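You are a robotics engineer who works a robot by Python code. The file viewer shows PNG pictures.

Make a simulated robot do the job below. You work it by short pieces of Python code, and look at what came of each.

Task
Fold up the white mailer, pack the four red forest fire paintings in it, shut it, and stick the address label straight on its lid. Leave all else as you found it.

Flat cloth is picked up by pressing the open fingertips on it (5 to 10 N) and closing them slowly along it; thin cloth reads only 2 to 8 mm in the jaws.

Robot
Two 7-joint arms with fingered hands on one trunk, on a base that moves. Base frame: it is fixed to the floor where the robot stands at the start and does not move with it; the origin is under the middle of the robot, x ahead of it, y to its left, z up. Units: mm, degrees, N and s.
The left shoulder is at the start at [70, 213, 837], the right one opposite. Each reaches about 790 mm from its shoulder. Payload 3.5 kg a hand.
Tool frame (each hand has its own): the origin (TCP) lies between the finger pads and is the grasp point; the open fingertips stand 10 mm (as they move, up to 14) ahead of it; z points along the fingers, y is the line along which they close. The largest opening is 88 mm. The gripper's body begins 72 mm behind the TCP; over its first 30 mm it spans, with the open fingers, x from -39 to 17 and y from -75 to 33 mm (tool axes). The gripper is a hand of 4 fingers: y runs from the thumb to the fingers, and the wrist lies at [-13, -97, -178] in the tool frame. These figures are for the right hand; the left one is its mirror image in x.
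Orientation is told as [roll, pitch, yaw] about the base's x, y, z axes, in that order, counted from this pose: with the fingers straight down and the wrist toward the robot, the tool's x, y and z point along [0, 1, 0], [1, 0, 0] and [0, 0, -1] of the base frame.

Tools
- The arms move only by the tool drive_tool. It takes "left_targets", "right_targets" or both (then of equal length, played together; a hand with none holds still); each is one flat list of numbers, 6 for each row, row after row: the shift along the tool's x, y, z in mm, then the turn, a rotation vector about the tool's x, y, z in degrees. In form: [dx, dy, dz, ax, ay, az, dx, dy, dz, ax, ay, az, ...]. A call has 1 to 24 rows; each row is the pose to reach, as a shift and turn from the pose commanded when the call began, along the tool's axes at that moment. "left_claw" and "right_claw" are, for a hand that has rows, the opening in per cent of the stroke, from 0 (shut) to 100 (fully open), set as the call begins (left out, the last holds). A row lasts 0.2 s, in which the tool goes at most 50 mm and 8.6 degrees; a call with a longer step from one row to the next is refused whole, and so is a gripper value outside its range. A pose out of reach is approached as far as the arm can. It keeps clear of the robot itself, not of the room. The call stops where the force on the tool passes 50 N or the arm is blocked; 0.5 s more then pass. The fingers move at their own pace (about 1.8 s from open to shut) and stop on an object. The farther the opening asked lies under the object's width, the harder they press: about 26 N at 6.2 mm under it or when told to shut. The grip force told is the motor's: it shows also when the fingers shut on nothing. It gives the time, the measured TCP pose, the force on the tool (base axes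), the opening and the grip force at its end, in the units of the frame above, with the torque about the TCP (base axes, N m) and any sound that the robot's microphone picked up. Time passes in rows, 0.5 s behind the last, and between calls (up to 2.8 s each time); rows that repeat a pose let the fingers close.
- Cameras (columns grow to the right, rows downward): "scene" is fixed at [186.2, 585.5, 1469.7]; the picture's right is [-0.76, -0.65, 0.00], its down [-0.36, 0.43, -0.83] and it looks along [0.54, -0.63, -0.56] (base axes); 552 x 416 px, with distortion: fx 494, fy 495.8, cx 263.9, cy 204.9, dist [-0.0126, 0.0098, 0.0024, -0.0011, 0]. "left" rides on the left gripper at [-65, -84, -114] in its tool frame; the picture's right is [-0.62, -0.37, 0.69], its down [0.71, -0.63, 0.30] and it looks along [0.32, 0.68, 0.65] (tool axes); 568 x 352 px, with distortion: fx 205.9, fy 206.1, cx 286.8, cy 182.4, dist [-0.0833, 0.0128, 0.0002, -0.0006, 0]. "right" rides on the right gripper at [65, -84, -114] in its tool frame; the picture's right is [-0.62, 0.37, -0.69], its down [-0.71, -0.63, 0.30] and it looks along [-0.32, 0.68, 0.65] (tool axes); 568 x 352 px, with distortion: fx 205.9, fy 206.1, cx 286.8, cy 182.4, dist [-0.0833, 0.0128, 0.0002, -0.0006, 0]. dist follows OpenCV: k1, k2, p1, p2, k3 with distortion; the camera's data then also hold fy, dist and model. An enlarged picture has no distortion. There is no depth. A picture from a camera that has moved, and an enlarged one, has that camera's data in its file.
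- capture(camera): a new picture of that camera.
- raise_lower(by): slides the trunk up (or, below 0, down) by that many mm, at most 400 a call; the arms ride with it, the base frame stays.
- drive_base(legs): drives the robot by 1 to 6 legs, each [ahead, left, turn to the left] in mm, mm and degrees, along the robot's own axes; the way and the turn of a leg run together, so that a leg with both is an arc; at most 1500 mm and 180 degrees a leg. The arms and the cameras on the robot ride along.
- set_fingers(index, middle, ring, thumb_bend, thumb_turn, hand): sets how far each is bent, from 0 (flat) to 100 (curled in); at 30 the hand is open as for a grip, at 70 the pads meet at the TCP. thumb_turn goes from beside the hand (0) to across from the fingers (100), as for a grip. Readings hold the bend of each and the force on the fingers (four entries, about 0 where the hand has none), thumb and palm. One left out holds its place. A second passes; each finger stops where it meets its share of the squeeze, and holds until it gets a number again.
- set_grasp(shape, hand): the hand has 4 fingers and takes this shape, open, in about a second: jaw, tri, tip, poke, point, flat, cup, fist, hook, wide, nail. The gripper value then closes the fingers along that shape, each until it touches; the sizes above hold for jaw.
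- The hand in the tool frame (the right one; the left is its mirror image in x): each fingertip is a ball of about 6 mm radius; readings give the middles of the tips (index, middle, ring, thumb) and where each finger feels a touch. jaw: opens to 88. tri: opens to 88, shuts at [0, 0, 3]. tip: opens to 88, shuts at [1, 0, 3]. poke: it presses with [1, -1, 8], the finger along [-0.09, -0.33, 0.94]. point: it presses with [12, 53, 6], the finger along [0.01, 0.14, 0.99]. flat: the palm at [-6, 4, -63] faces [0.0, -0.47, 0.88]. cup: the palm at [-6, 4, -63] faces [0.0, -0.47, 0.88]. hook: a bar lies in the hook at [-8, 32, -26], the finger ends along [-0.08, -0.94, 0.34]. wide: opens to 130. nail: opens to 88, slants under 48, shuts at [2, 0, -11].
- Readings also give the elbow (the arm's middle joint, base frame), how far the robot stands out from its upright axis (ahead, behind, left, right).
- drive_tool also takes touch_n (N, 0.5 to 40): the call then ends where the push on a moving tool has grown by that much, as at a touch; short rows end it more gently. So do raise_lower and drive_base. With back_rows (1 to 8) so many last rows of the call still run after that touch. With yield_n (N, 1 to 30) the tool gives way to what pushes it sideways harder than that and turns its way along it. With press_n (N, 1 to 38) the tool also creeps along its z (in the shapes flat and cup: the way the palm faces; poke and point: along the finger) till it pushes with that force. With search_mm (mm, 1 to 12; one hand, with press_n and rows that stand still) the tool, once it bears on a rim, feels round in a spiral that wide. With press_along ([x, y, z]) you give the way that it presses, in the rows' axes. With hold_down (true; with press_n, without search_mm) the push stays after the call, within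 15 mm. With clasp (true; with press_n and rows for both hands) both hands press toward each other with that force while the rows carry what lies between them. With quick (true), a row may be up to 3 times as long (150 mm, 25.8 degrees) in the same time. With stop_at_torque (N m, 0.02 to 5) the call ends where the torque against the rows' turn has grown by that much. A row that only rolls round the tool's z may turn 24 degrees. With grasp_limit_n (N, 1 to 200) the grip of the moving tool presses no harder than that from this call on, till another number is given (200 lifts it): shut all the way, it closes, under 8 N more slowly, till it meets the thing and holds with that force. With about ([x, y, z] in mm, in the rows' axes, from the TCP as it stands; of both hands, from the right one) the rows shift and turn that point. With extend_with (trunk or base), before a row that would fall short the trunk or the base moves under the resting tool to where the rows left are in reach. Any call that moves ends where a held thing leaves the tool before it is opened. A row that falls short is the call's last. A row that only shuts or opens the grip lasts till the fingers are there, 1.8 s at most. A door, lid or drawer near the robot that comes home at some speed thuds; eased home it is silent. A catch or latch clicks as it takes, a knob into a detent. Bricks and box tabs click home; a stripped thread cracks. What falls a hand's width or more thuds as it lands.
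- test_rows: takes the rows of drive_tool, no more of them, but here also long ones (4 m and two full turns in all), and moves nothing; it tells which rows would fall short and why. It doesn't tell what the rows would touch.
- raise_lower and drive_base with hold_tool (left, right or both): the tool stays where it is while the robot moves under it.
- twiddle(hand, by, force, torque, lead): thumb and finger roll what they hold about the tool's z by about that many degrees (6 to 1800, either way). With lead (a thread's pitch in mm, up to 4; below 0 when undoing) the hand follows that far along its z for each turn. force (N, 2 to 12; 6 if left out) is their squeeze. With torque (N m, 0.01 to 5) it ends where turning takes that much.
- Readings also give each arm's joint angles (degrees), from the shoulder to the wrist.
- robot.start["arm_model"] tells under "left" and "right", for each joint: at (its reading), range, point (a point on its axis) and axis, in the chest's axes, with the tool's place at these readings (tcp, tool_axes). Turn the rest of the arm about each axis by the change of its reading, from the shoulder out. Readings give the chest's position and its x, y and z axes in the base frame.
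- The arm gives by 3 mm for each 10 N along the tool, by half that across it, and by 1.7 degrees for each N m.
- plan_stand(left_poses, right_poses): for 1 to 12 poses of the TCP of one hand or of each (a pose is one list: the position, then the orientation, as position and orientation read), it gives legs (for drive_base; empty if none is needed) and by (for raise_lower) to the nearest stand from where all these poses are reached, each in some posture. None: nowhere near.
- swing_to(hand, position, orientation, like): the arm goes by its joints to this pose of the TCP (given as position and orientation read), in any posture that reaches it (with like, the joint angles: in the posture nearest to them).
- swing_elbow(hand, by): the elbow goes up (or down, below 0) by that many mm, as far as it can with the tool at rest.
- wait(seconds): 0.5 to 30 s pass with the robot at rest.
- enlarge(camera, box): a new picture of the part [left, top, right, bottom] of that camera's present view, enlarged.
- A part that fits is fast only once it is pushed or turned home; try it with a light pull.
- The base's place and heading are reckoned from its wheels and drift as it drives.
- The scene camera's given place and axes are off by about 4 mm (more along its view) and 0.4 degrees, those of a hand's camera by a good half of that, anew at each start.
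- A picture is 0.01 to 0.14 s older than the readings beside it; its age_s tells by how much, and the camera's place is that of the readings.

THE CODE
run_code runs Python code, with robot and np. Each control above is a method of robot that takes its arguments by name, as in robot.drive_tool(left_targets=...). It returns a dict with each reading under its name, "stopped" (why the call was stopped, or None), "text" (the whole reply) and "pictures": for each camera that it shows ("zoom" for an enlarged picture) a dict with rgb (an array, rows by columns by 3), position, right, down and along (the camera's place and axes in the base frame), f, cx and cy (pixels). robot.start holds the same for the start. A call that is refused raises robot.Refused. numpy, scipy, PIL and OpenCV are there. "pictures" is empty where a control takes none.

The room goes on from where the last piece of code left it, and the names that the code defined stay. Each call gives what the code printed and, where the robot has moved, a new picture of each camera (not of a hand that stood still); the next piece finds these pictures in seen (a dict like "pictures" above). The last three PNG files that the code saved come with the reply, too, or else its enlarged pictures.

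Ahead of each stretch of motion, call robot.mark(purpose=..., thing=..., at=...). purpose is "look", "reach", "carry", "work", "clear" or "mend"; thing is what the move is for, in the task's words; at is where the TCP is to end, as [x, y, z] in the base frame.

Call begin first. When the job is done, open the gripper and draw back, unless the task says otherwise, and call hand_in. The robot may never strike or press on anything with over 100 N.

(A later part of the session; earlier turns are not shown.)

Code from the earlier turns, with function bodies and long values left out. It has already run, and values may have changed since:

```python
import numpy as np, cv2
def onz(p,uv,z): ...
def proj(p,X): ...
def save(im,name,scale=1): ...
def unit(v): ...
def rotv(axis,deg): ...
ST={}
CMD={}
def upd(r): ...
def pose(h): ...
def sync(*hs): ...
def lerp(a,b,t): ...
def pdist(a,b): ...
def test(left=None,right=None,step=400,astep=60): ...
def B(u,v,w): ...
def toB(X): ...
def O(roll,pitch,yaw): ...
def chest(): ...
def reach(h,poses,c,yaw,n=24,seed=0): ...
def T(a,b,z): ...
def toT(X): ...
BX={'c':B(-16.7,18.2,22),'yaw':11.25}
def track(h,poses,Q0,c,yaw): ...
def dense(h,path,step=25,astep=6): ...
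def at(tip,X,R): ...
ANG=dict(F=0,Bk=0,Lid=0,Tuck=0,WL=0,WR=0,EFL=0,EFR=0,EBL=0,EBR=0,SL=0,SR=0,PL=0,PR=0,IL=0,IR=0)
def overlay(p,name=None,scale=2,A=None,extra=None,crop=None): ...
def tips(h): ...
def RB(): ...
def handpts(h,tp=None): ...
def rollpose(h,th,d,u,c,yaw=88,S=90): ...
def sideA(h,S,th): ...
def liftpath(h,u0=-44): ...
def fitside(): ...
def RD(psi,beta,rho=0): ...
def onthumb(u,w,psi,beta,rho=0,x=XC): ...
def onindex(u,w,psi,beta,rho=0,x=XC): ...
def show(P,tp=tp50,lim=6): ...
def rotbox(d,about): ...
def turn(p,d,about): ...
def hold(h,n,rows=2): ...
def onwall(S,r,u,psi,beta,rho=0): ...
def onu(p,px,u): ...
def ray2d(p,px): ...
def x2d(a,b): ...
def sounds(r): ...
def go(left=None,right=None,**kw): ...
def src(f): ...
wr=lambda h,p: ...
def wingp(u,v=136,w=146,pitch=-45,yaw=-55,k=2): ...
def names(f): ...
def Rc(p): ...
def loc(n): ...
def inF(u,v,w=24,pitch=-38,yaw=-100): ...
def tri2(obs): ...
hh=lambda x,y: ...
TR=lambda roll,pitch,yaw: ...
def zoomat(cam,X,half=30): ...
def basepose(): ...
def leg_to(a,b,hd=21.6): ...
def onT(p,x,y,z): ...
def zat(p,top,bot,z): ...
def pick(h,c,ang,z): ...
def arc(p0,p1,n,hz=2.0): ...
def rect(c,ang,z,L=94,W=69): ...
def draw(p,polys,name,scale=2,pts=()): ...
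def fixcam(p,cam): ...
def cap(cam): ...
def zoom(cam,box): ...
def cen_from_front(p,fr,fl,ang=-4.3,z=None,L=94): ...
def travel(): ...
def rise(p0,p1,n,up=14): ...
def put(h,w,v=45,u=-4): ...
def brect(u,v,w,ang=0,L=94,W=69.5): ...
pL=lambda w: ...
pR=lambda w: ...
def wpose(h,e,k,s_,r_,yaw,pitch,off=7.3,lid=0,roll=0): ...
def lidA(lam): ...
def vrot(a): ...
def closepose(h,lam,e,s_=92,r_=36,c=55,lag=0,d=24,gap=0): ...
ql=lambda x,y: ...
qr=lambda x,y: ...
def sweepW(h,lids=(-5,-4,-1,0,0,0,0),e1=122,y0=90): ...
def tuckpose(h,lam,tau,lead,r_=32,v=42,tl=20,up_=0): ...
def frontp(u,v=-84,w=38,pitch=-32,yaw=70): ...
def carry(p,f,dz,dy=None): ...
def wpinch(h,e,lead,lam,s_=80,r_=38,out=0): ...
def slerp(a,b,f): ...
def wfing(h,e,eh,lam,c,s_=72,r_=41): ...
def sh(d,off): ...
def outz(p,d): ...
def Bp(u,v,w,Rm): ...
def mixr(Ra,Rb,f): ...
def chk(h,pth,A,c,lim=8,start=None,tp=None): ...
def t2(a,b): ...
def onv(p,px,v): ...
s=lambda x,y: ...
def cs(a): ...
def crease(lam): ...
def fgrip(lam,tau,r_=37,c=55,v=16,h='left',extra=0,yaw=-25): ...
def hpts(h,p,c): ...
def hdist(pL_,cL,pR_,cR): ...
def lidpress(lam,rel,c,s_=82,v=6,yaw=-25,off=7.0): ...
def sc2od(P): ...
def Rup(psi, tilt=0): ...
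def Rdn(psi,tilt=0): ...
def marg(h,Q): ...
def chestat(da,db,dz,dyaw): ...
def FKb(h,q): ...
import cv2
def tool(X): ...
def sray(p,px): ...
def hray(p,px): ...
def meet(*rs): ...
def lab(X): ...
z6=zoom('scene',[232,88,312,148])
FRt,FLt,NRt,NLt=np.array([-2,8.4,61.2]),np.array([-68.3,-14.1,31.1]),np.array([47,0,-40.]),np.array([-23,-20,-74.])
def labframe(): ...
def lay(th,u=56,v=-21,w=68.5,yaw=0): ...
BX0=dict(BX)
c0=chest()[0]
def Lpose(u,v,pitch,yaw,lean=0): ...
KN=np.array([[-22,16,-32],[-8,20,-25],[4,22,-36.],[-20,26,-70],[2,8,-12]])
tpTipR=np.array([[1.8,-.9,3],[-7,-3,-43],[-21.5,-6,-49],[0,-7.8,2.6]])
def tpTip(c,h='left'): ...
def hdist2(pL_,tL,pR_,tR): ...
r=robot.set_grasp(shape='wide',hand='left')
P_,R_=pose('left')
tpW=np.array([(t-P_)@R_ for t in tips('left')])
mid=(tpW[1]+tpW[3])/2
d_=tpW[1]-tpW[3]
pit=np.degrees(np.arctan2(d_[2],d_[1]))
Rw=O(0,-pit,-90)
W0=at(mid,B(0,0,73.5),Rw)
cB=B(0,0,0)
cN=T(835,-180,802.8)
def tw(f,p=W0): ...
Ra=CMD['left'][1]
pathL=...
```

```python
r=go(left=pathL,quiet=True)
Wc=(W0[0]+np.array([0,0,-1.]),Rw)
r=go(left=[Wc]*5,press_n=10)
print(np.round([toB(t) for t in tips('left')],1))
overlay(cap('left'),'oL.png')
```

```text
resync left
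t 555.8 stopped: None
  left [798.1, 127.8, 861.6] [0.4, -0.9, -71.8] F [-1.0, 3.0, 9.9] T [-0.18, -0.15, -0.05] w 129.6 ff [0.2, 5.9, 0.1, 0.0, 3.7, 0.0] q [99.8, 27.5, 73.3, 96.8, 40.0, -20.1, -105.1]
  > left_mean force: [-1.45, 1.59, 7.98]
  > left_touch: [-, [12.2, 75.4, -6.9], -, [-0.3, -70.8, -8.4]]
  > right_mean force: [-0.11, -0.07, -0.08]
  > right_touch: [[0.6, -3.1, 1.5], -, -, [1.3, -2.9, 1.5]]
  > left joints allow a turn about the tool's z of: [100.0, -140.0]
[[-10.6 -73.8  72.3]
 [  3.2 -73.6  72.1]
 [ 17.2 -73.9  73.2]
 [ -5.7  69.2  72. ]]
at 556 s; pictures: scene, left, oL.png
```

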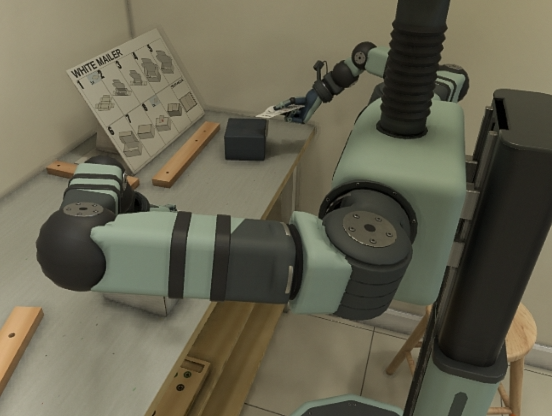

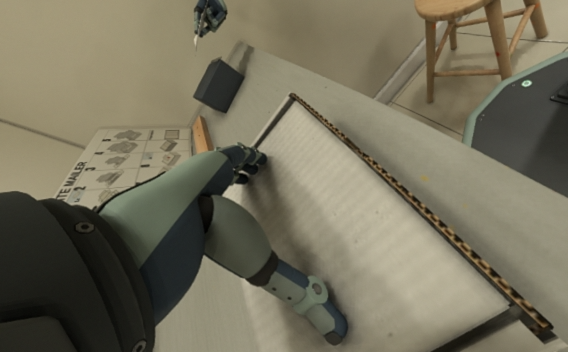

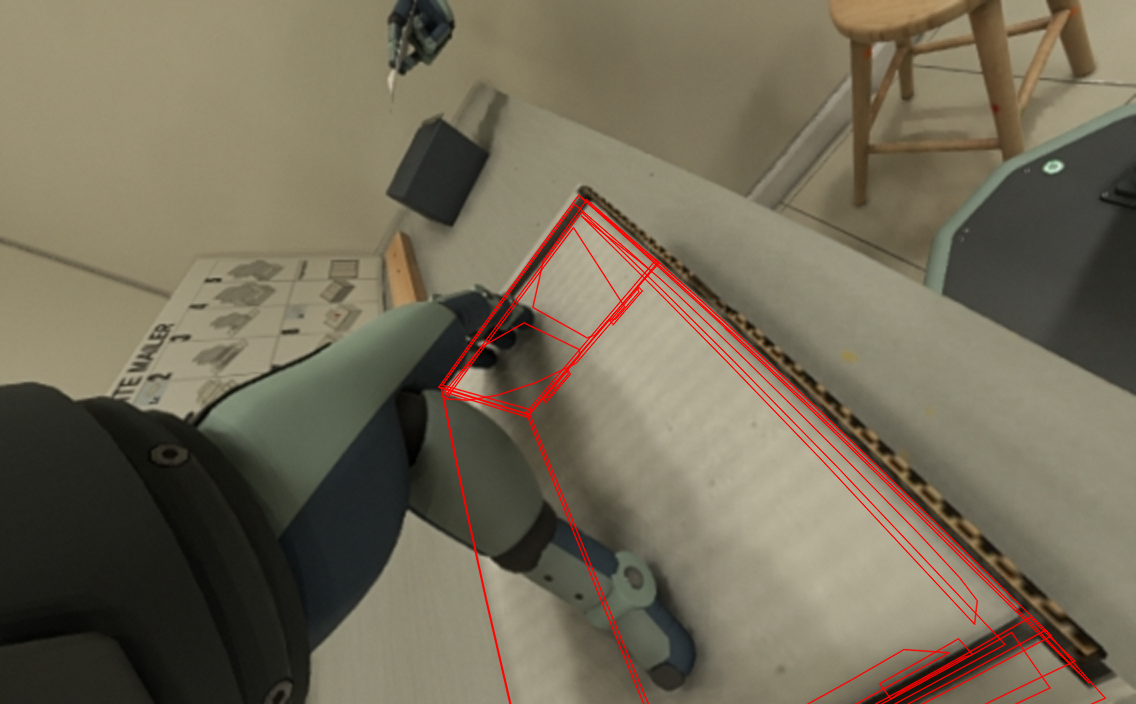

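```python
pc=CMD['left']
fs=[.04,.11,.2,.29,.38,.47,.56,.65,.74,.83,.91,.97,1.]
robot.mark(purpose='work',thing='white mailer, turned for the label',at=[float(x) for x in tw(1,pc)[0]])
r=go(left=[tw(f,pc) for f in fs],press_n=10)
BX['c']=cN.copy(); BX['yaw']=BX0['yaw']+73
print(np.round([toB(t) for t in tips('left')],1))
overlay(cap('left'),'oL.png')
```

```text
t 558.9 stopped: None
  left [844.1, 138.1, 858.4] [0.6, 0.5, 0.9] F [-1.3, 5.1, 12.0] T [-0.01, 0.76, -0.32] w 129.7 ff [0.0, 0.1, 0.0, 0.0, 11.0, 0.0] q [101.6, 15.3, 75.2, 102.3, 61.4, 25.1, -26.1]
  > left_touch: [-, -, -, [0.6, -71.4, -9.2]]
  > right_touch: [[2.0, -2.3, 2.6], -, -, [0.9, -2.4, 2.2]]
  > left joints allow a turn about the tool's z of: [170.0, -60.0]
[[ -7.6 -71.3  67. ]
 [  7.6 -72.2  65.9]
 [ 20.3 -73.3  68.3]
 [ -0.3  69.8  69.7]]
at 559 s; pictures: scene, left, oL.png
```

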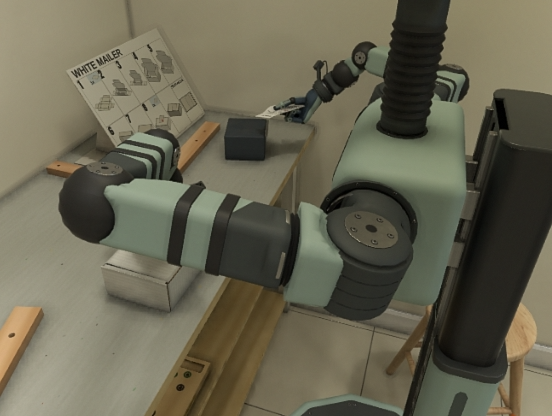

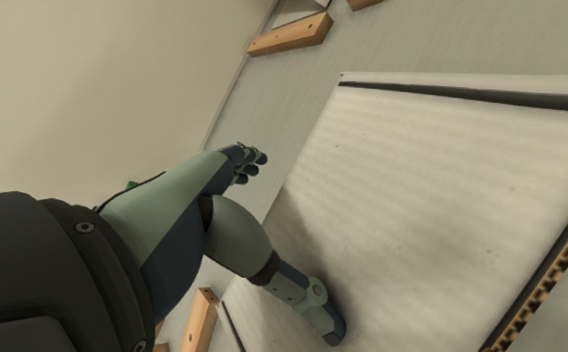

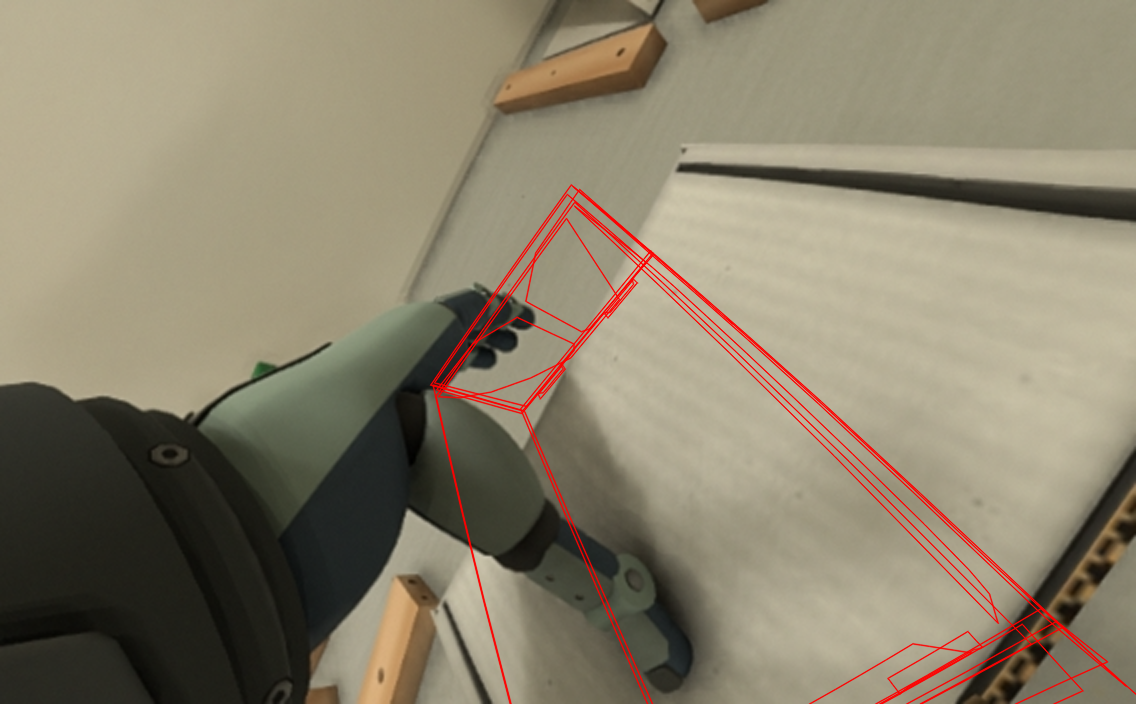

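```python
BX.update(BX0); pl=cap('left')
for n,px,w in(('back-right top',(683,146),69),('right rim',(1135,152),69),('back-left top',(436,603),69),('front rim',(1135,520),67),('front rim',(1000,700),67),('hinge',(600,310),68)):
    print(n,toB(onz(pl,hh(*px),802.8+w)).round(1))
zs=zoom('scene',[85,230,205,320]); save(zs['rgb'],'zs.png',2)
def pushed(th,D=140,steer=0):
    # box pose after turning th about a point D to the left of its middle
    c_,s_=cs(th); d=rotv([0,0,1],steer)@np.array([D*s_,D*(1-c_),0]); return BX0['c']+rotv([0,0,1],BX0['yaw'])@d, BX0['yaw']+th
for th,D in((35,140),(45,140),(45,90),(55,140),(55,90)):
  for dz in(0,120):
    BX['c'],BX['yaw']=pushed(th,D,-12); c=chestat(0,0,dz,0)
    m,Q,J=reach('right',[lay(30),lay(30,u=-30,w=80)],c,21.2,n=20)
    mL,QL,JL=reach('left',[Lpose(48,-21,0,-90,15),Lpose(-45,-21,0,-90,0)],c,21.2,n=12)
    print(th,D,dz,toT(BX['c']).round(0),m.round(0),Q[0].round(0),'L',mL.round(0),'BL corner',toT(B(67,107,0)).round(0),'BR',toT(B(67,-107,0)).round(0))
BX.update(BX0)
for px in((495,105),(655,25),(665,42)): print('bar',toT(onz(pl,hh(*px),822)).round(0))
for px in((398,577),(422,575),(436,598)): print('left bar',toT(onz(pl,hh(*px),822)).round(0))
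```

```text
back-right top [  61.2 -119.3   69. ]
right rim [ -48.6 -120.2   69. ]
back-left top [62.4 87.8 69. ]
front rim [-71.2 -60.9  67. ]
front rim [-71.1 -26.1  67. ]
hinge [ 59.8 -52.7  68. ]
35 140 0 [ 879. -170.  803.] [5. 1.] [ 57.   9. 103.  96. -54. 110.  -7.] L [36. 32.] BL corner [880. -43. 803.] BR [ 992. -225.  803.]
35 140 120 [ 879. -170.  803.] [27. 17.] [ 40.   5. 107.  84. -53.  88.  -8.] L [31. 29.] BL corner [880. -43. 803.] BR [ 992. -225.  803.]
45 140 0 [ 901. -159.  803.] [18.  8.] [116.  -5.  50.  92.  56.  15. 152.] L [39. 23.] BL corner [880. -35. 803.] BR [1022. -195.  803.]
45 140 120 [ 901. -159.  803.] [24. 28.] [ 35.   5. 123.  84. -26.  79.  -3.] L [34. 31.] BL corner [880. -35. 803.] BR [1022. -195.  803.]
45 90 0 [ 863. -164.  803.] [12.  4.] [119.  -5.  51. 102.  59.  18. 160.] L [45. 25.] BL corner [842. -40. 803.] BR [ 984. -200.  803.]
45 90 120 [ 863. -164.  803.] [31. 25.] [ 33.   8. 114.  91. -49.  83. -17.] L [43. 29.] BL corner [842. -40. 803.] BR [ 984. -200.  803.]
55 140 0 [ 921. -146.  803.] [26. 28.] [105.   4.  65.  85.  58.  23. 127.] L [42. 22.] BL corner [879. -27. 803.] BR [1047. -159.  803.]
55 140 120 [ 921. -146.  803.] [34. 36.] [ 60.  11. 105.  75.  46.  58.  74.] L [38. 33.] BL corner [879. -27. 803.] BR [1047. -159.  803.]
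55 90 0 [ 876. -155.  803.] [24. 22.] [117.   1.  52. 100.  52.  21. 144.] L [49. 21.] BL corner [834. -36. 803.] BR [1001. -169.  803.]
55 90 120 [ 876. -155.  803.] [31. 33.] [ 86.   8.  66.  88.  53.  43. 121.] L [47. 30.] BL corner [834. -36. 803.] BR [1001. -169.  803.]
bar [1229. -413.  822.]
bar [ 989. -438.  822.]
bar [ 967. -418.  822.]
left bar [980.   3. 822.]
left bar [953. -23. 822.]
left bar [928. -27. 822.]
at 559 s; pictures: zs.png
```

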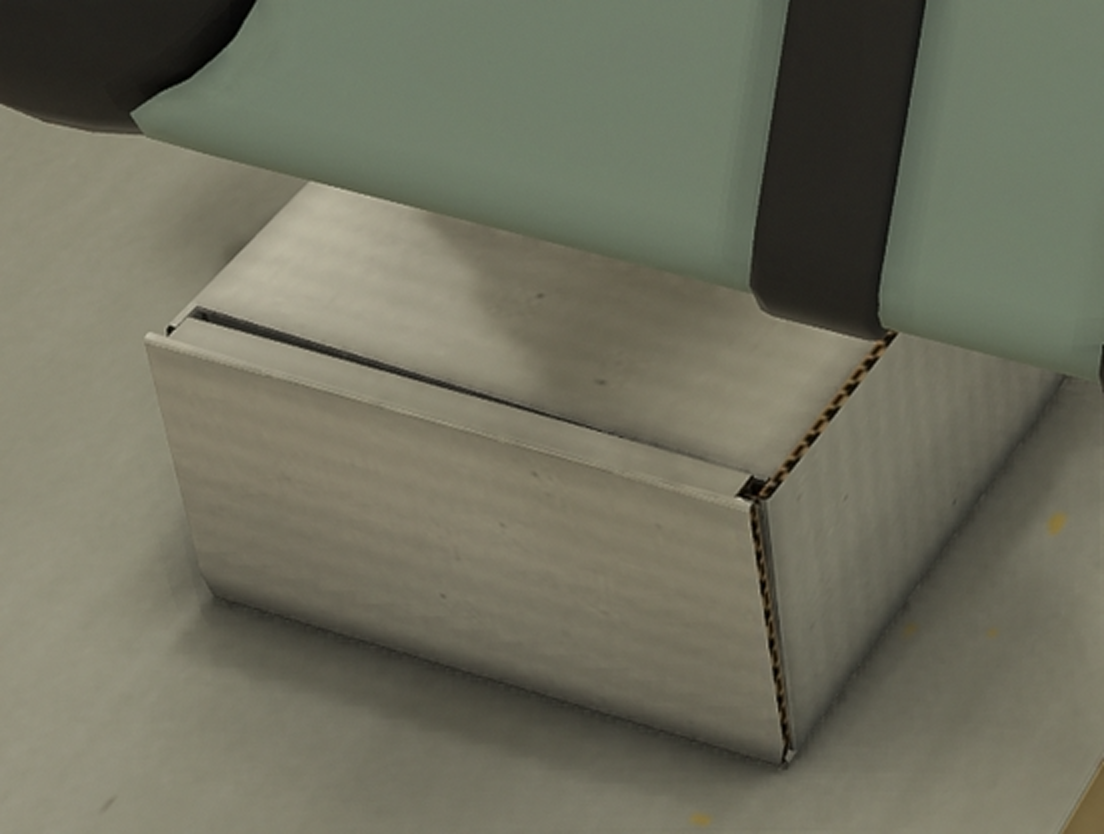

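```python
BX['c']=BX0['c']+rotv([0,0,1],BX0['yaw'])@np.array([-3.5,-15.5,0]); BX['yaw']=BX0['yaw']-0.3; BX1=dict(BX)
from scipy.optimize import minimize
def simpush(path,sup,mu=.45):
    # quasi-static: box twist minimising table dissipation, pusher sticks or slides
    c=np.zeros(2); th=0.; 
    for a,b in zip(path[:-1],path[1:]):
        c_,s_=cs(th); Rm=np.array([[c_,-s_],[s_,c_]]); r=Rm.T@(a-c); vp=Rm.T@(b-a); vp[0]+=max(0,r[0]+74)*.5
        if r[0]+vp[0]<-74 or abs(r[1])>108: continue
        def wrench(x):
            v=x[:2]+x[2]*np.c_[-sup[:,1],sup[:,0]]; f=v/np.sqrt((v**2).sum(1)+1e-6)[:,None]; return f.mean(0),(sup[:,0]*f[:,1]-sup[:,1]*f[:,0]).mean()
        def dis(w,vp=vp):
            v=vp+w*np.c_[-(sup[:,1]-r[1]),sup[:,0]-r[0]]; return np.sqrt((v**2).sum(1)+1e-9).mean()
        from scipy.optimize import minimize_scalar
        def solve(vp):
            w=minimize_scalar(lambda w:dis(w,vp),bounds=(-.1,.1),method='bounded',options={'xatol':1e-7}).x; return np.r_[vp+w*np.array([r[1],-r[0]]),w]
        x=solve(vp); f,_=wrench(x)
        if abs(f[1])>mu*f[0]:
            lo,hi=0,-np.sign(f[1])*3*abs(vp[0])
            for _ in range(20):
                m_=(lo+hi)/2; x=solve(vp+[0,m_]); g,_=wrench(x)
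                if g[1]*np.sign(f[1])>mu*g[0]: lo=m_
                else: hi=m_
        c=c+Rm@x[:2]; th+=np.degrees(x[2])
    return c,th,r
S4=np.array([[67,104],[67,-104],[-67,104],[-67,-104.]]); g=np.mgrid[-60:61:20,-96:97:24].reshape(2,-1).T.astype(float)
def arcp(v0,D,Du,th,n):
    I=np.array([Du,D]); p=np.array([-74,v0])-I
    return np.array([I+np.array([[cs(t)[0],-cs(t)[1]],[cs(t)[1],cs(t)[0]]])@p for t in np.linspace(0,th,n)])
for v0,D,Du,th in((-86,135,0,56),(-86,120,30,56),(-86,100,30,58),(-86,120,60,56)):
    pth=arcp(v0,D,Du,th,110)
    for nm,sup in(('4',S4),('u',g)):
        c,t_,r_=simpush(pth,sup); print(v0,D,Du,nm,'centre',toT(B(c[0],c[1],0)).round(0),'turn',round(t_),'contact',r_.round(0))
```

```text
-86 135 0 4 centre [ 909. -135.  803.] turn 55 contact [-74. -86.]
-86 135 0 u centre [ 866. -149.  803.] turn 76 contact [-75. -89.]
-86 120 30 4 centre [ 909. -166.  803.] turn 54 contact [-74. -86.]
-86 120 30 u centre [ 857. -171.  803.] turn 72 contact [ -75. -104.]
-86 100 30 4 centre [ 903. -170.  803.] turn 51 contact [-74. -86.]
-86 100 30 u centre [ 855. -174.  803.] turn 70 contact [ -75. -100.]
-86 120 60 4 centre [ 913. -193.  803.] turn 58 contact [-74. -86.]
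-86 120 60 u centre [ 835. -189.  803.] turn 49 contact [ -10. -154.]
at 559 s; pictures: none, as the robot has not moved
```

```python
pl0=pose('left'); Ra=pl0[1]
def Rpush(f): return rotv([0,0,1],50*f)@vrot(-10)@O(0,0,-85)
tipc=np.array([0,0,2.5])
AP=arcp(-86,125,20,56,15)
push=[at(tipc,B(x[0]-1,x[1],46),Rpush(i/14)) for i,x in enumerate(AP)]
up_=[(pl0[0]+np.array([0,0,10.]),Ra),(pl0[0]+np.array([0,0,42.]),mixr(Ra,Rpush(0),.06))]
trav=[Bp(-5,-5,118,mixr(Ra,Rpush(0),.3)),Bp(-55,-45,120,mixr(Ra,Rpush(0),.6)),Bp(-92,-78,100,mixr(Ra,Rpush(0),.9)),Bp(-96,-85,70,Rpush(0)),at(tipc,B(-88,-86,48),Rpush(0))]
print(toB(pl0[0]),toB(up_[-1][0]),toT(push[-1][0]))
t=test(left=up_+trav+push[::3]+[push[-1]])
chk('left',trav+push[:1],ANG,8,start=up_[-1],tp=tpTip(10))
print(min(hdist2(p,tpTip(10),CMD['right'],tpTipR) for p in push))
```

```text
[44.8821612   8.59376223 55.6       ] [44.8821612   8.59376223 97.6       ] [ 926.63609089 -268.08629321  851.26201938]
every row is in reach
left fingertips at the last pose, as now bent (base frame): [[1027.0, 65.0, 862.0], [1032.0, 79.0, 864.0], [1035.0, 91.0, 869.0], [893.0, 110.0, 860.0]]
left 20 [-88. -86.  50.] {'SR:ring1': 7, 'SR:ring2': 7}
left 21 [-82. -86.  49.] {'F:index2': 6, 'F:ring1': 8, 'F:ring2': 8, 'F:thumb2': 7, 'EFR:index2': 8, 'SR:ring1': 6, 'SR:ring2': 6, 'IR:ring1': 7, 'IR:ring2': 7}
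left 22 [-75. -86.  48.] {'F:index2': -1, 'F:middle2': 7, 'F:thumb2': 1, 'Tuck:index2': 6, 'Tuck:thumb2': 6, 'EFR:index2': 3, 'SR:index2': 5, 'SR:middle1': 7, 'SR:ring1': 5, 'SR:middle2': 6, 'SR:ring2': 5, 'IR:index2': 6, 'IR:ring1': 6, 'IR:ring2': 6}
(373, 'palm', 'ring1')
at 559 s; pictures: scene
```

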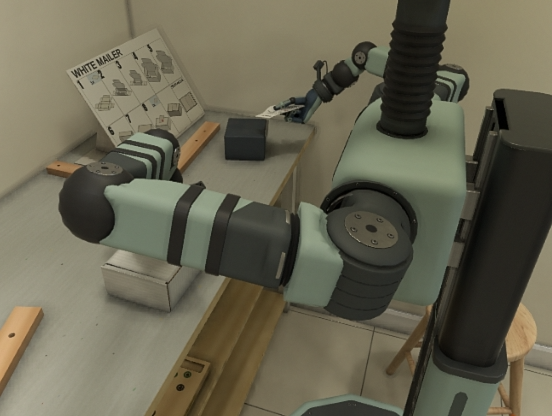

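```python
def Rpush(f): return rotv([0,0,1],50*f)@vrot(-14)@O(0,0,-85)
AP=arcp(-81,125,20,57,15)
push=[at(tipc,B(x[0]-1,x[1],49),Rpush(i/14)) for i,x in enumerate(AP)]
trav=[Bp(-5,-5,118,mixr(Ra,Rpush(0),.3)),Bp(-55,-42,120,mixr(Ra,Rpush(0),.6)),Bp(-94,-74,100,mixr(Ra,Rpush(0),.9)),Bp(-98,-80,72,Rpush(0)),at(tipc,B(-88,-81,51),Rpush(0))]
CMD['left']=(pl0[0]-np.array([0,0,3.6]),pl0[1])
robot.mark(purpose='mend',thing='white mailer, to turn it for the label by a push',at=[float(x) for x in trav[-1][0]])
r=go(left=up_,quiet=True); sync('left')
r=robot.set_grasp(shape='tip',hand='left'); upd(r)
r=go(left=trav,left_claw=9)
P_,R_=pose('left'); print(np.round([(t-P_)@R_ for t in tips('left')],1)); print(np.round([toB(t) for t in tips('left')],1))
overlay(cap('left'),'oL.png')
```

```text
t 563.4 stopped: None
  left [744.7, 11.0, 854.4] [14.1, -1.4, -67.4] F [-0.1, -0.3, -0.7] T [-0.01, 0.01, -0.02] w 7.1 ff [0.1, 0.1, 0.1, 0.0, 0.0, 0.0] q [98.2, 15.9, 76.2, 120.1, 40.3, 19.6, -85.7]
  > right_touch: [[2.9, -3.6, 1.5], -, -, [2.8, -3.7, 2.1]]
  > left joints allow a turn about the tool's z of: [100.0, -40.0]
[[ -1.1  10.2   3.9]
 [  7.7  -3.1 -40.3]
 [ 20.8  -6.2 -46.2]
 [ -0.1 -10.4   3.4]]
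[[-88.2 -91.9  47.8]
 [-91.6 -77.7  92.5]
 [-80.6 -73.5 101.3]
 [-89.  -71.3  48. ]]
at 563 s; pictures: scene, left, oL.png
```

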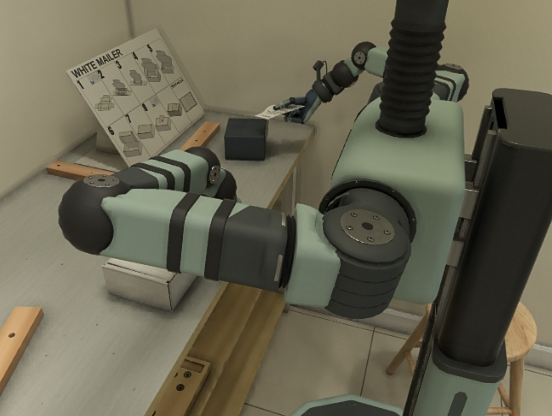

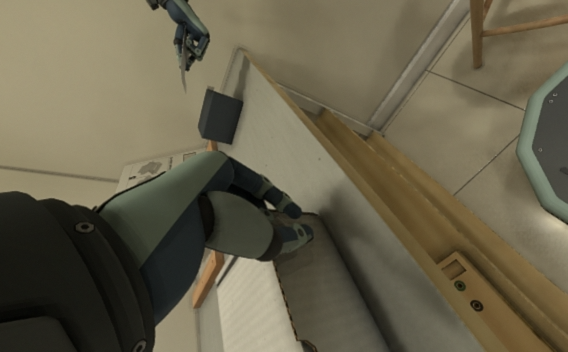

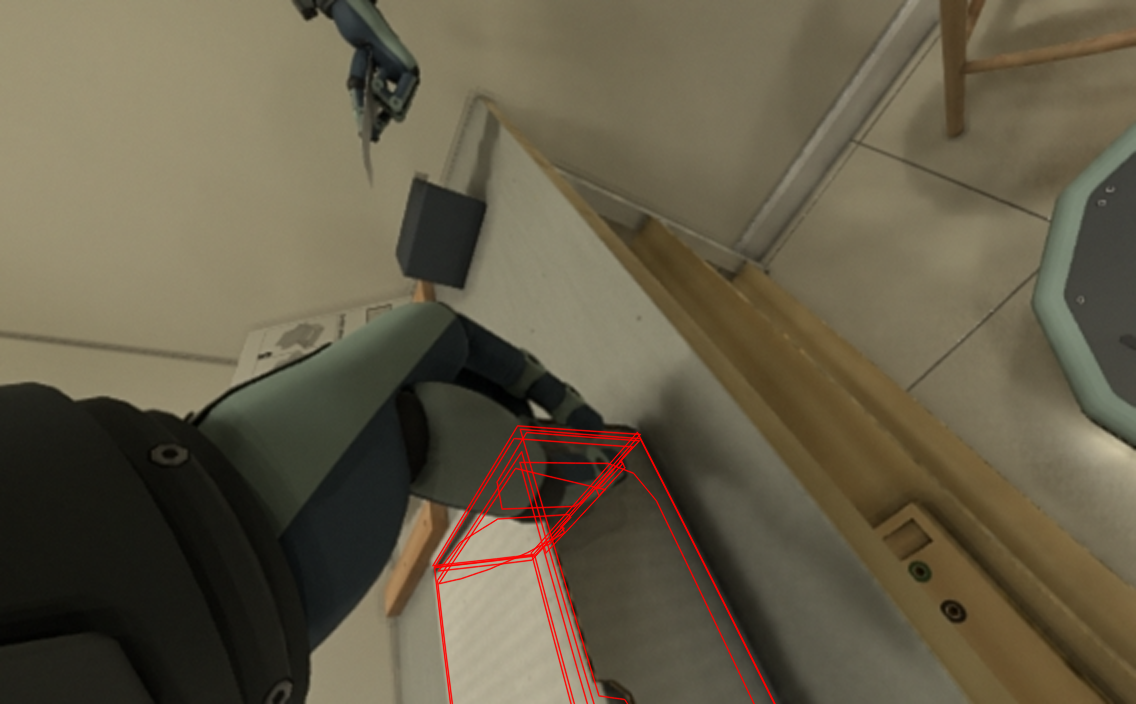

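```python
robot.mark(purpose='work',thing='white mailer, turned for the label',at=[float(x) for x in push[-1][0]])
last=lerp(push[-2],push[-1],.7)
r=go(left=push[:-1]+[last,push[-1]])
c_,t_,_=simpush(arcp(-81,125,20,57,110),S4); BX['c']=B(c_[0],c_[1],0); BX['yaw']=BX1['yaw']+t_
overlay(cap('left'),'oL.png'); overlay(cap('right'),'oR.png')
```

```text
t 567.0 stopped: None
  left [959.9, 94.0, 854.5] [14.0, -1.4, -17.3] F [0.4, 0.4, -0.5] T [0.0, 0.0, -0.01] w 7.2 ff [0.0, 0.1, 0.1, 0.0, 0.1, 0.0] q [95.0, -3.4, 76.4, 65.5, 51.6, 19.9, -66.4]
  > right_touch: [[2.8, -2.7, 2.2], -, -, [2.0, -3.9, 2.3]]
  > left joints allow a turn about the tool's z of: [60.0, -50.0]
  resync left
at 567 s; pictures: scene, left, oL.png, oR.png
```

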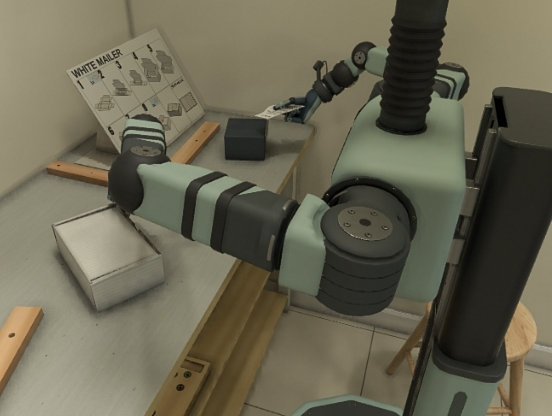

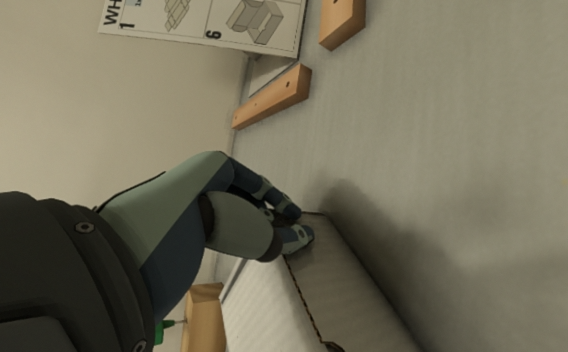

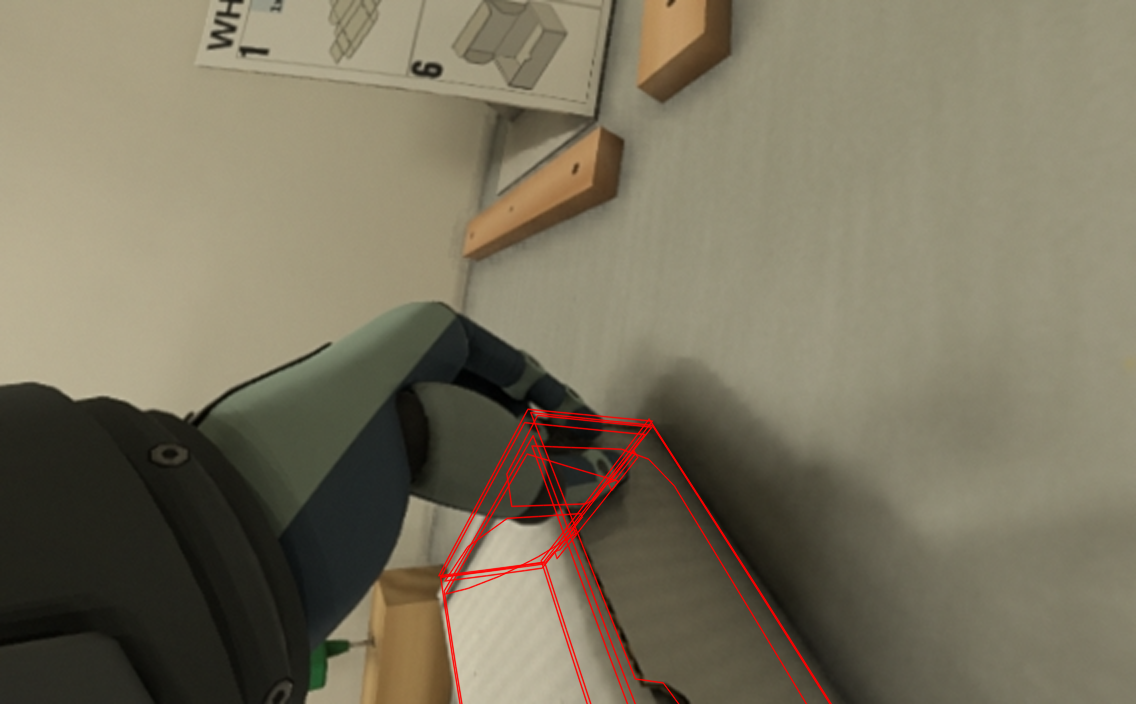

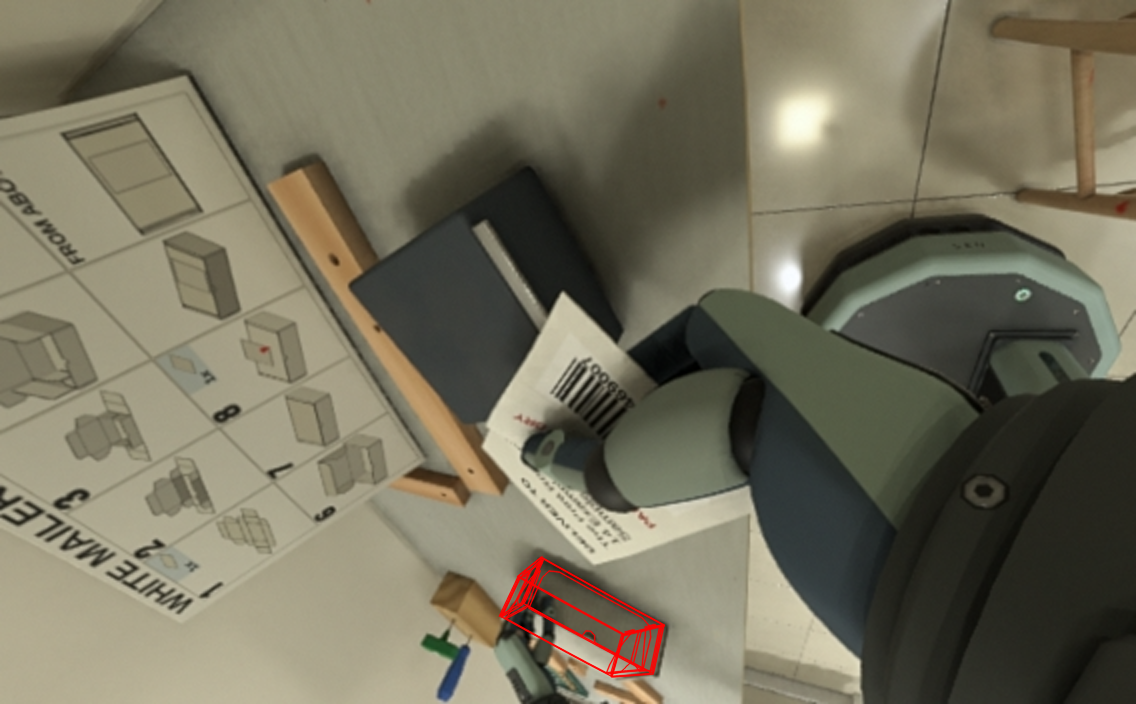

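```python
print(toT(BX['c']),BX['yaw']-21.6)
pl0=CMD['left']; Ra=pl0[1]; print(toB(pl0[0]))
LW=Lpose(58,-21,0,-90,15); LW=(LW[0]+np.array([0,0,50.]),LW[1])
pathL=[(pl0[0]+RB()@np.array([-7,0,6.]),Ra),(pl0[0]+RB()@np.array([-9,2,32.]),Ra),Bp(-62,-70,112,mixr(Ra,LW[1],.2)),Bp(-15,-50,128,mixr(Ra,LW[1],.55)),Bp(35,-30,130,mixr(Ra,LW[1],.88)),LW]
t=test(left=pathL+[Lpose(48,-21,0,-90,15)])
if 'every row' in t['text']:
    robot.mark(purpose='reach',thing='far end of the address label on the lid',at=[float(x) for x in LW[0]])
    r=go(left=pathL,left_claw=55)
    pl=cap('left'); overlay(pl,'oL.png')
    zs=zoom('scene',[40,195,180,320]); save(zs['rgb'],'zs.png',2)
```

```text
[ 911.98620988 -153.83421089  802.8       ] 50.48533647037471
[-76.88957508 -83.0020567   51.7       ]
every row is in reach
left fingertips at the last pose, as now bent (base frame): [[947.0, 229.0, 876.0], [940.0, 252.0, 917.0], [942.0, 266.0, 919.0], [927.0, 236.0, 877.0]]
t 569.1 stopped: None
  left [941.9, 242.8, 929.3] [-15.0, 0.1, -17.9] F [-0.2, 0.6, 0.1] T [0.01, -0.02, -0.01] w 47.3 ff [0.0, 0.1, 0.0, 0.0, 0.0, 0.1] q [97.0, 19.9, 86.8, 55.3, 54.6, -19.1, -80.2]
  > right_touch: [[2.9, -3.3, 2.3], -, -, [2.6, -4.2, 1.7]]
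  > left joints allow a turn about the tool's z of: [40.0, -70.0]
at 569 s; pictures: scene, left, oL.png, zs.png
```

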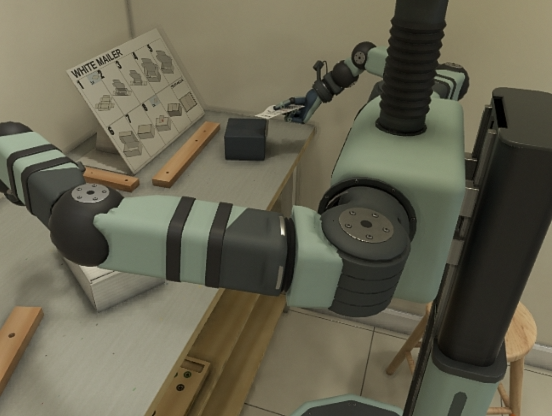

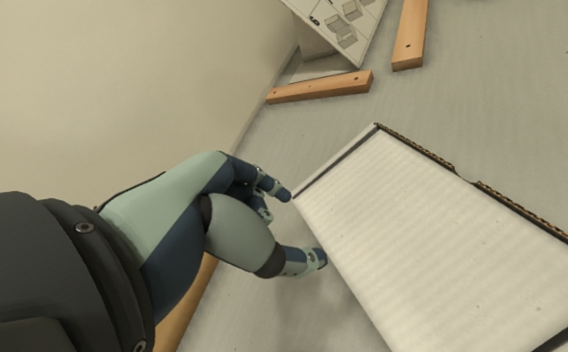

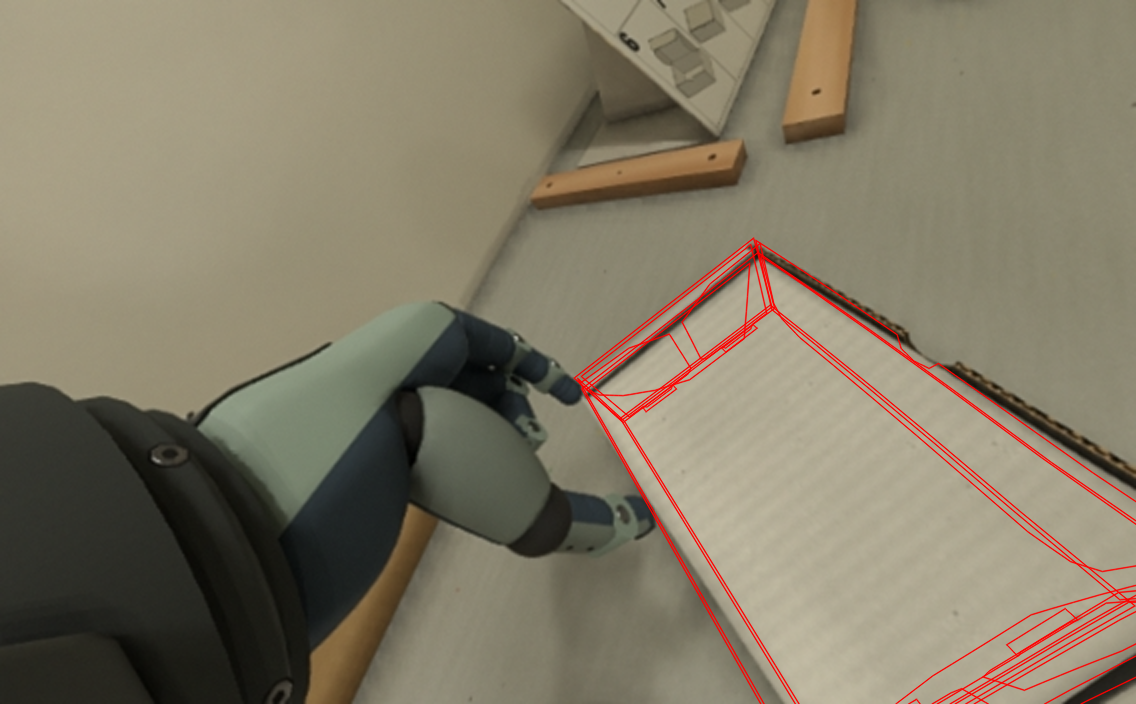

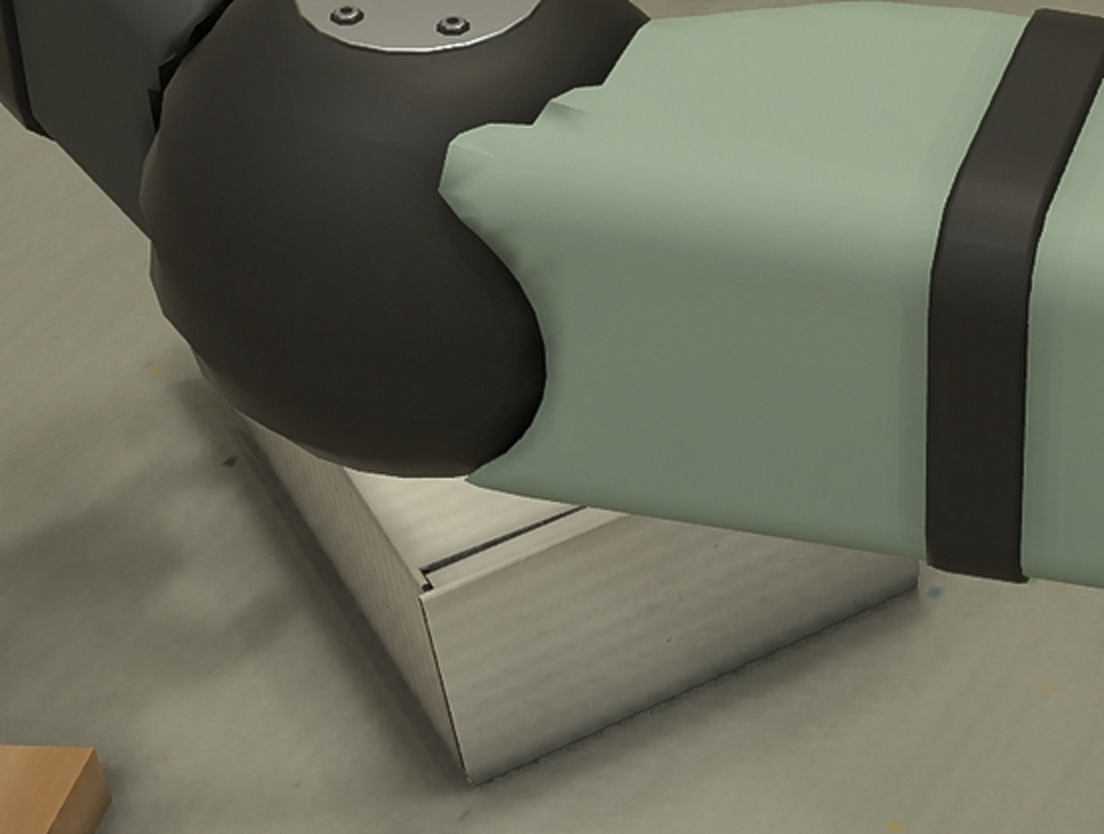

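```python
def topview(pics,w,u0=-85,u1=85,v0=-125,v1=125,sc=4,grid=20,wf=None,name=None,marks=()):
    # picture as on the sheet: back edge up, left side left
    U,V=np.meshgrid(np.arange(u1,u0,-1/sc),np.arange(v1,v0,-1/sc),indexing='ij')
    W=np.full_like(U,w) if wf is None else wf(U,V)
    X=BX['c']+np.stack([U,V,W],-1).reshape(-1,3)@RB().T
    out=np.zeros(U.shape+(3,),np.uint8)
    for p in pics:
        uv=np.asarray(proj(p,X),np.float32).reshape(U.shape+(2,)); h_,w_=p['rgb'].shape[:2]
        ok=(uv[...,0]>=0)&(uv[...,0]<w_-1)&(uv[...,1]>=0)&(uv[...,1]<h_-1)
        im=cv2.remap(p['rgb'],uv[...,0],uv[...,1],cv2.INTER_CUBIC); out[ok]=im[ok]
    for u in range(int(np.ceil(u0/grid))*grid,u1,grid):
        y=int((u1-u)*sc); out[y,::6]=(255,255,0); cv2.putText(out,str(u),(2,y-2),0,.4,(255,255,0),1)
    for v in range(int(np.ceil(v0/grid))*grid,v1,grid):
        x=int((v1-v)*sc); out[::6,x]=(255,255,0); cv2.putText(out,str(v),(x+2,12),0,.4,(255,255,0),1)
    for poly in marks: cv2.polylines(out,[np.int32([((v1-v)*sc,(u1-u)*sc) for u,v in poly])],True,(255,0,0),1)
    if name: save(out,name)
    return out
za=zoom('left',[280,105,470,260]); zb=zoom('left',[340,190,568,352])
lidw=lambda U,V:66.0+U*0.028
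topview([pl,za,zb],66,wf=lidw,name='top.png');
```

```text
at 569 s; pictures: top.png
```

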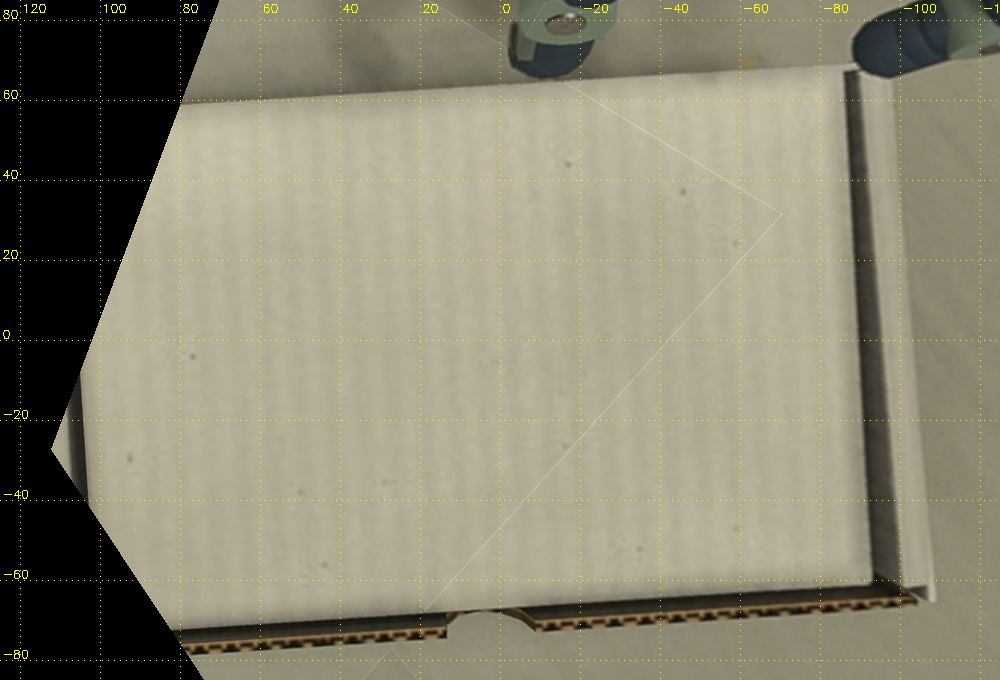

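```python
BX['c']=B(-2.3,7.7,0); BX['yaw']+=3.45; print(toT(BX['c']),BX['yaw']-21.6)
PL_=lay(30,u=56,w=68+22); pr0=CMD['right']; Ra=pr0[1]
print(toT(pr0[0]).round(0),toT(PL_[0]).round(0),pdist(pr0,PL_))
pathR=[(T(735,-660,955),mixr(Ra,PL_[1],.12)),(T(785,-570,975),mixr(Ra,PL_[1],.35)),(T(835,-450,980),mixr(Ra,PL_[1],.62)),(T(868,-330,965),mixr(Ra,PL_[1],.85)),(PL_[0]+RB()@np.array([-40,-20,14.]),mixr(Ra,PL_[1],.97)),PL_]
for p in pathR: print(toT(p[0]).round(0),'wrist',toT(wr('right',p)).round(0))
t=test(right=pathR+[lay(30),lay(30,u=-10,w=75),lay(30,u=-30,w=90)])
d=dense('right',pathR+[lay(30),lay(30,u=-10,w=75)],25,6); c0=chest()[0]
o=track('right',d,np.array([ST['right_joint angles']]),c0,21.2); print(o[0],np.round(o[1][:,0][::3],0))
print(min(hdist2(CMD['left'],tpTip(55),p,tpTipR) for p in d))
```

```text
[ 904.5825202  -150.70925023  802.8       ] 53.935336470374715
[ 716. -710.  934.] [ 936. -166.  919.] (np.float64(586.8519801379633), np.float64(31.893861552939494))
[ 735. -660.  955.] wrist [ 571. -719. 1060.]
[ 785. -570.  975.] wrist [ 624. -621. 1088.]
[ 835. -450.  980.] wrist [ 677. -491. 1101.]
[ 868. -330.  965.] wrist [ 713. -361. 1092.]
[ 928. -210.  933.] wrist [ 774. -236. 1063.]
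[ 936. -166.  919.] wrist [ 782. -190. 1049.]
every row is in reach
right fingertips at the last pose, as now bent (base frame): [[914.0, 108.0, 919.0], [875.0, 75.0, 932.0], [860.0, 78.0, 928.0], [912.0, 112.0, 926.0]]
[14.60799119] [[107. 115.  82. 108.  54. -19.  63.]]
(41, 'index2', 'thumb2')
at 569 s; pictures: scene
```

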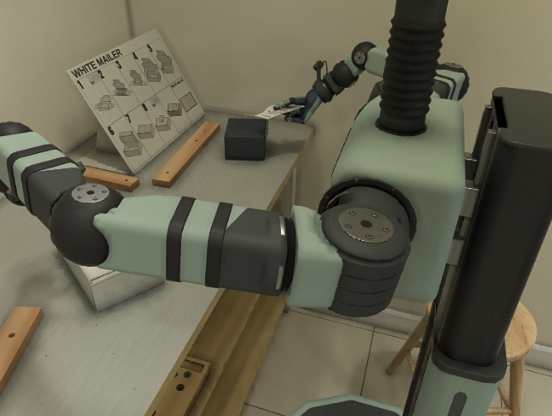

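```python
robot.mark(purpose='carry',thing='address label',at=[float(x) for x in lay(30)[0]])
r=go(right=pathR,step=34)
pl=cap('left'); pr=cap('right')
P_,R_=pose('right'); LP_=[P_+R_@x for x in(FLt,FRt,NRt,NLt)]
TG=[B(u,v,66+u*.028) for u,v in((57,17),(57,-59),(-57,-59),(-57,17))]
za=zoom('left',[290,110,530,300]); zr=zoom('right',[170,120,410,330])
draw(za,[LP_,TG],'za.png'); draw(zr,[LP_,TG],'zr.png')
```

```text
t 574.5 stopped: None
  right [932.5, 191.2, 918.4] [55.3, 58.9, -69.8] F [0.3, 0.8, -0.2] T [0.0, -0.01, 0.02] w 0.0 ff [9.9, 0.0, 0.0, 0.1, 9.8, 0.0] q [100.1, 10.8, 78.7, 91.1, 68.5, 30.2, 122.0]
  > right_touch: [[2.2, -3.7, 1.9], -, -, [2.0, -4.1, 2.1]]
  > right joints allow a turn about the tool's z of: [150.0, -80.0]
at 574 s; pictures: scene, right, za.png, zr.png
```

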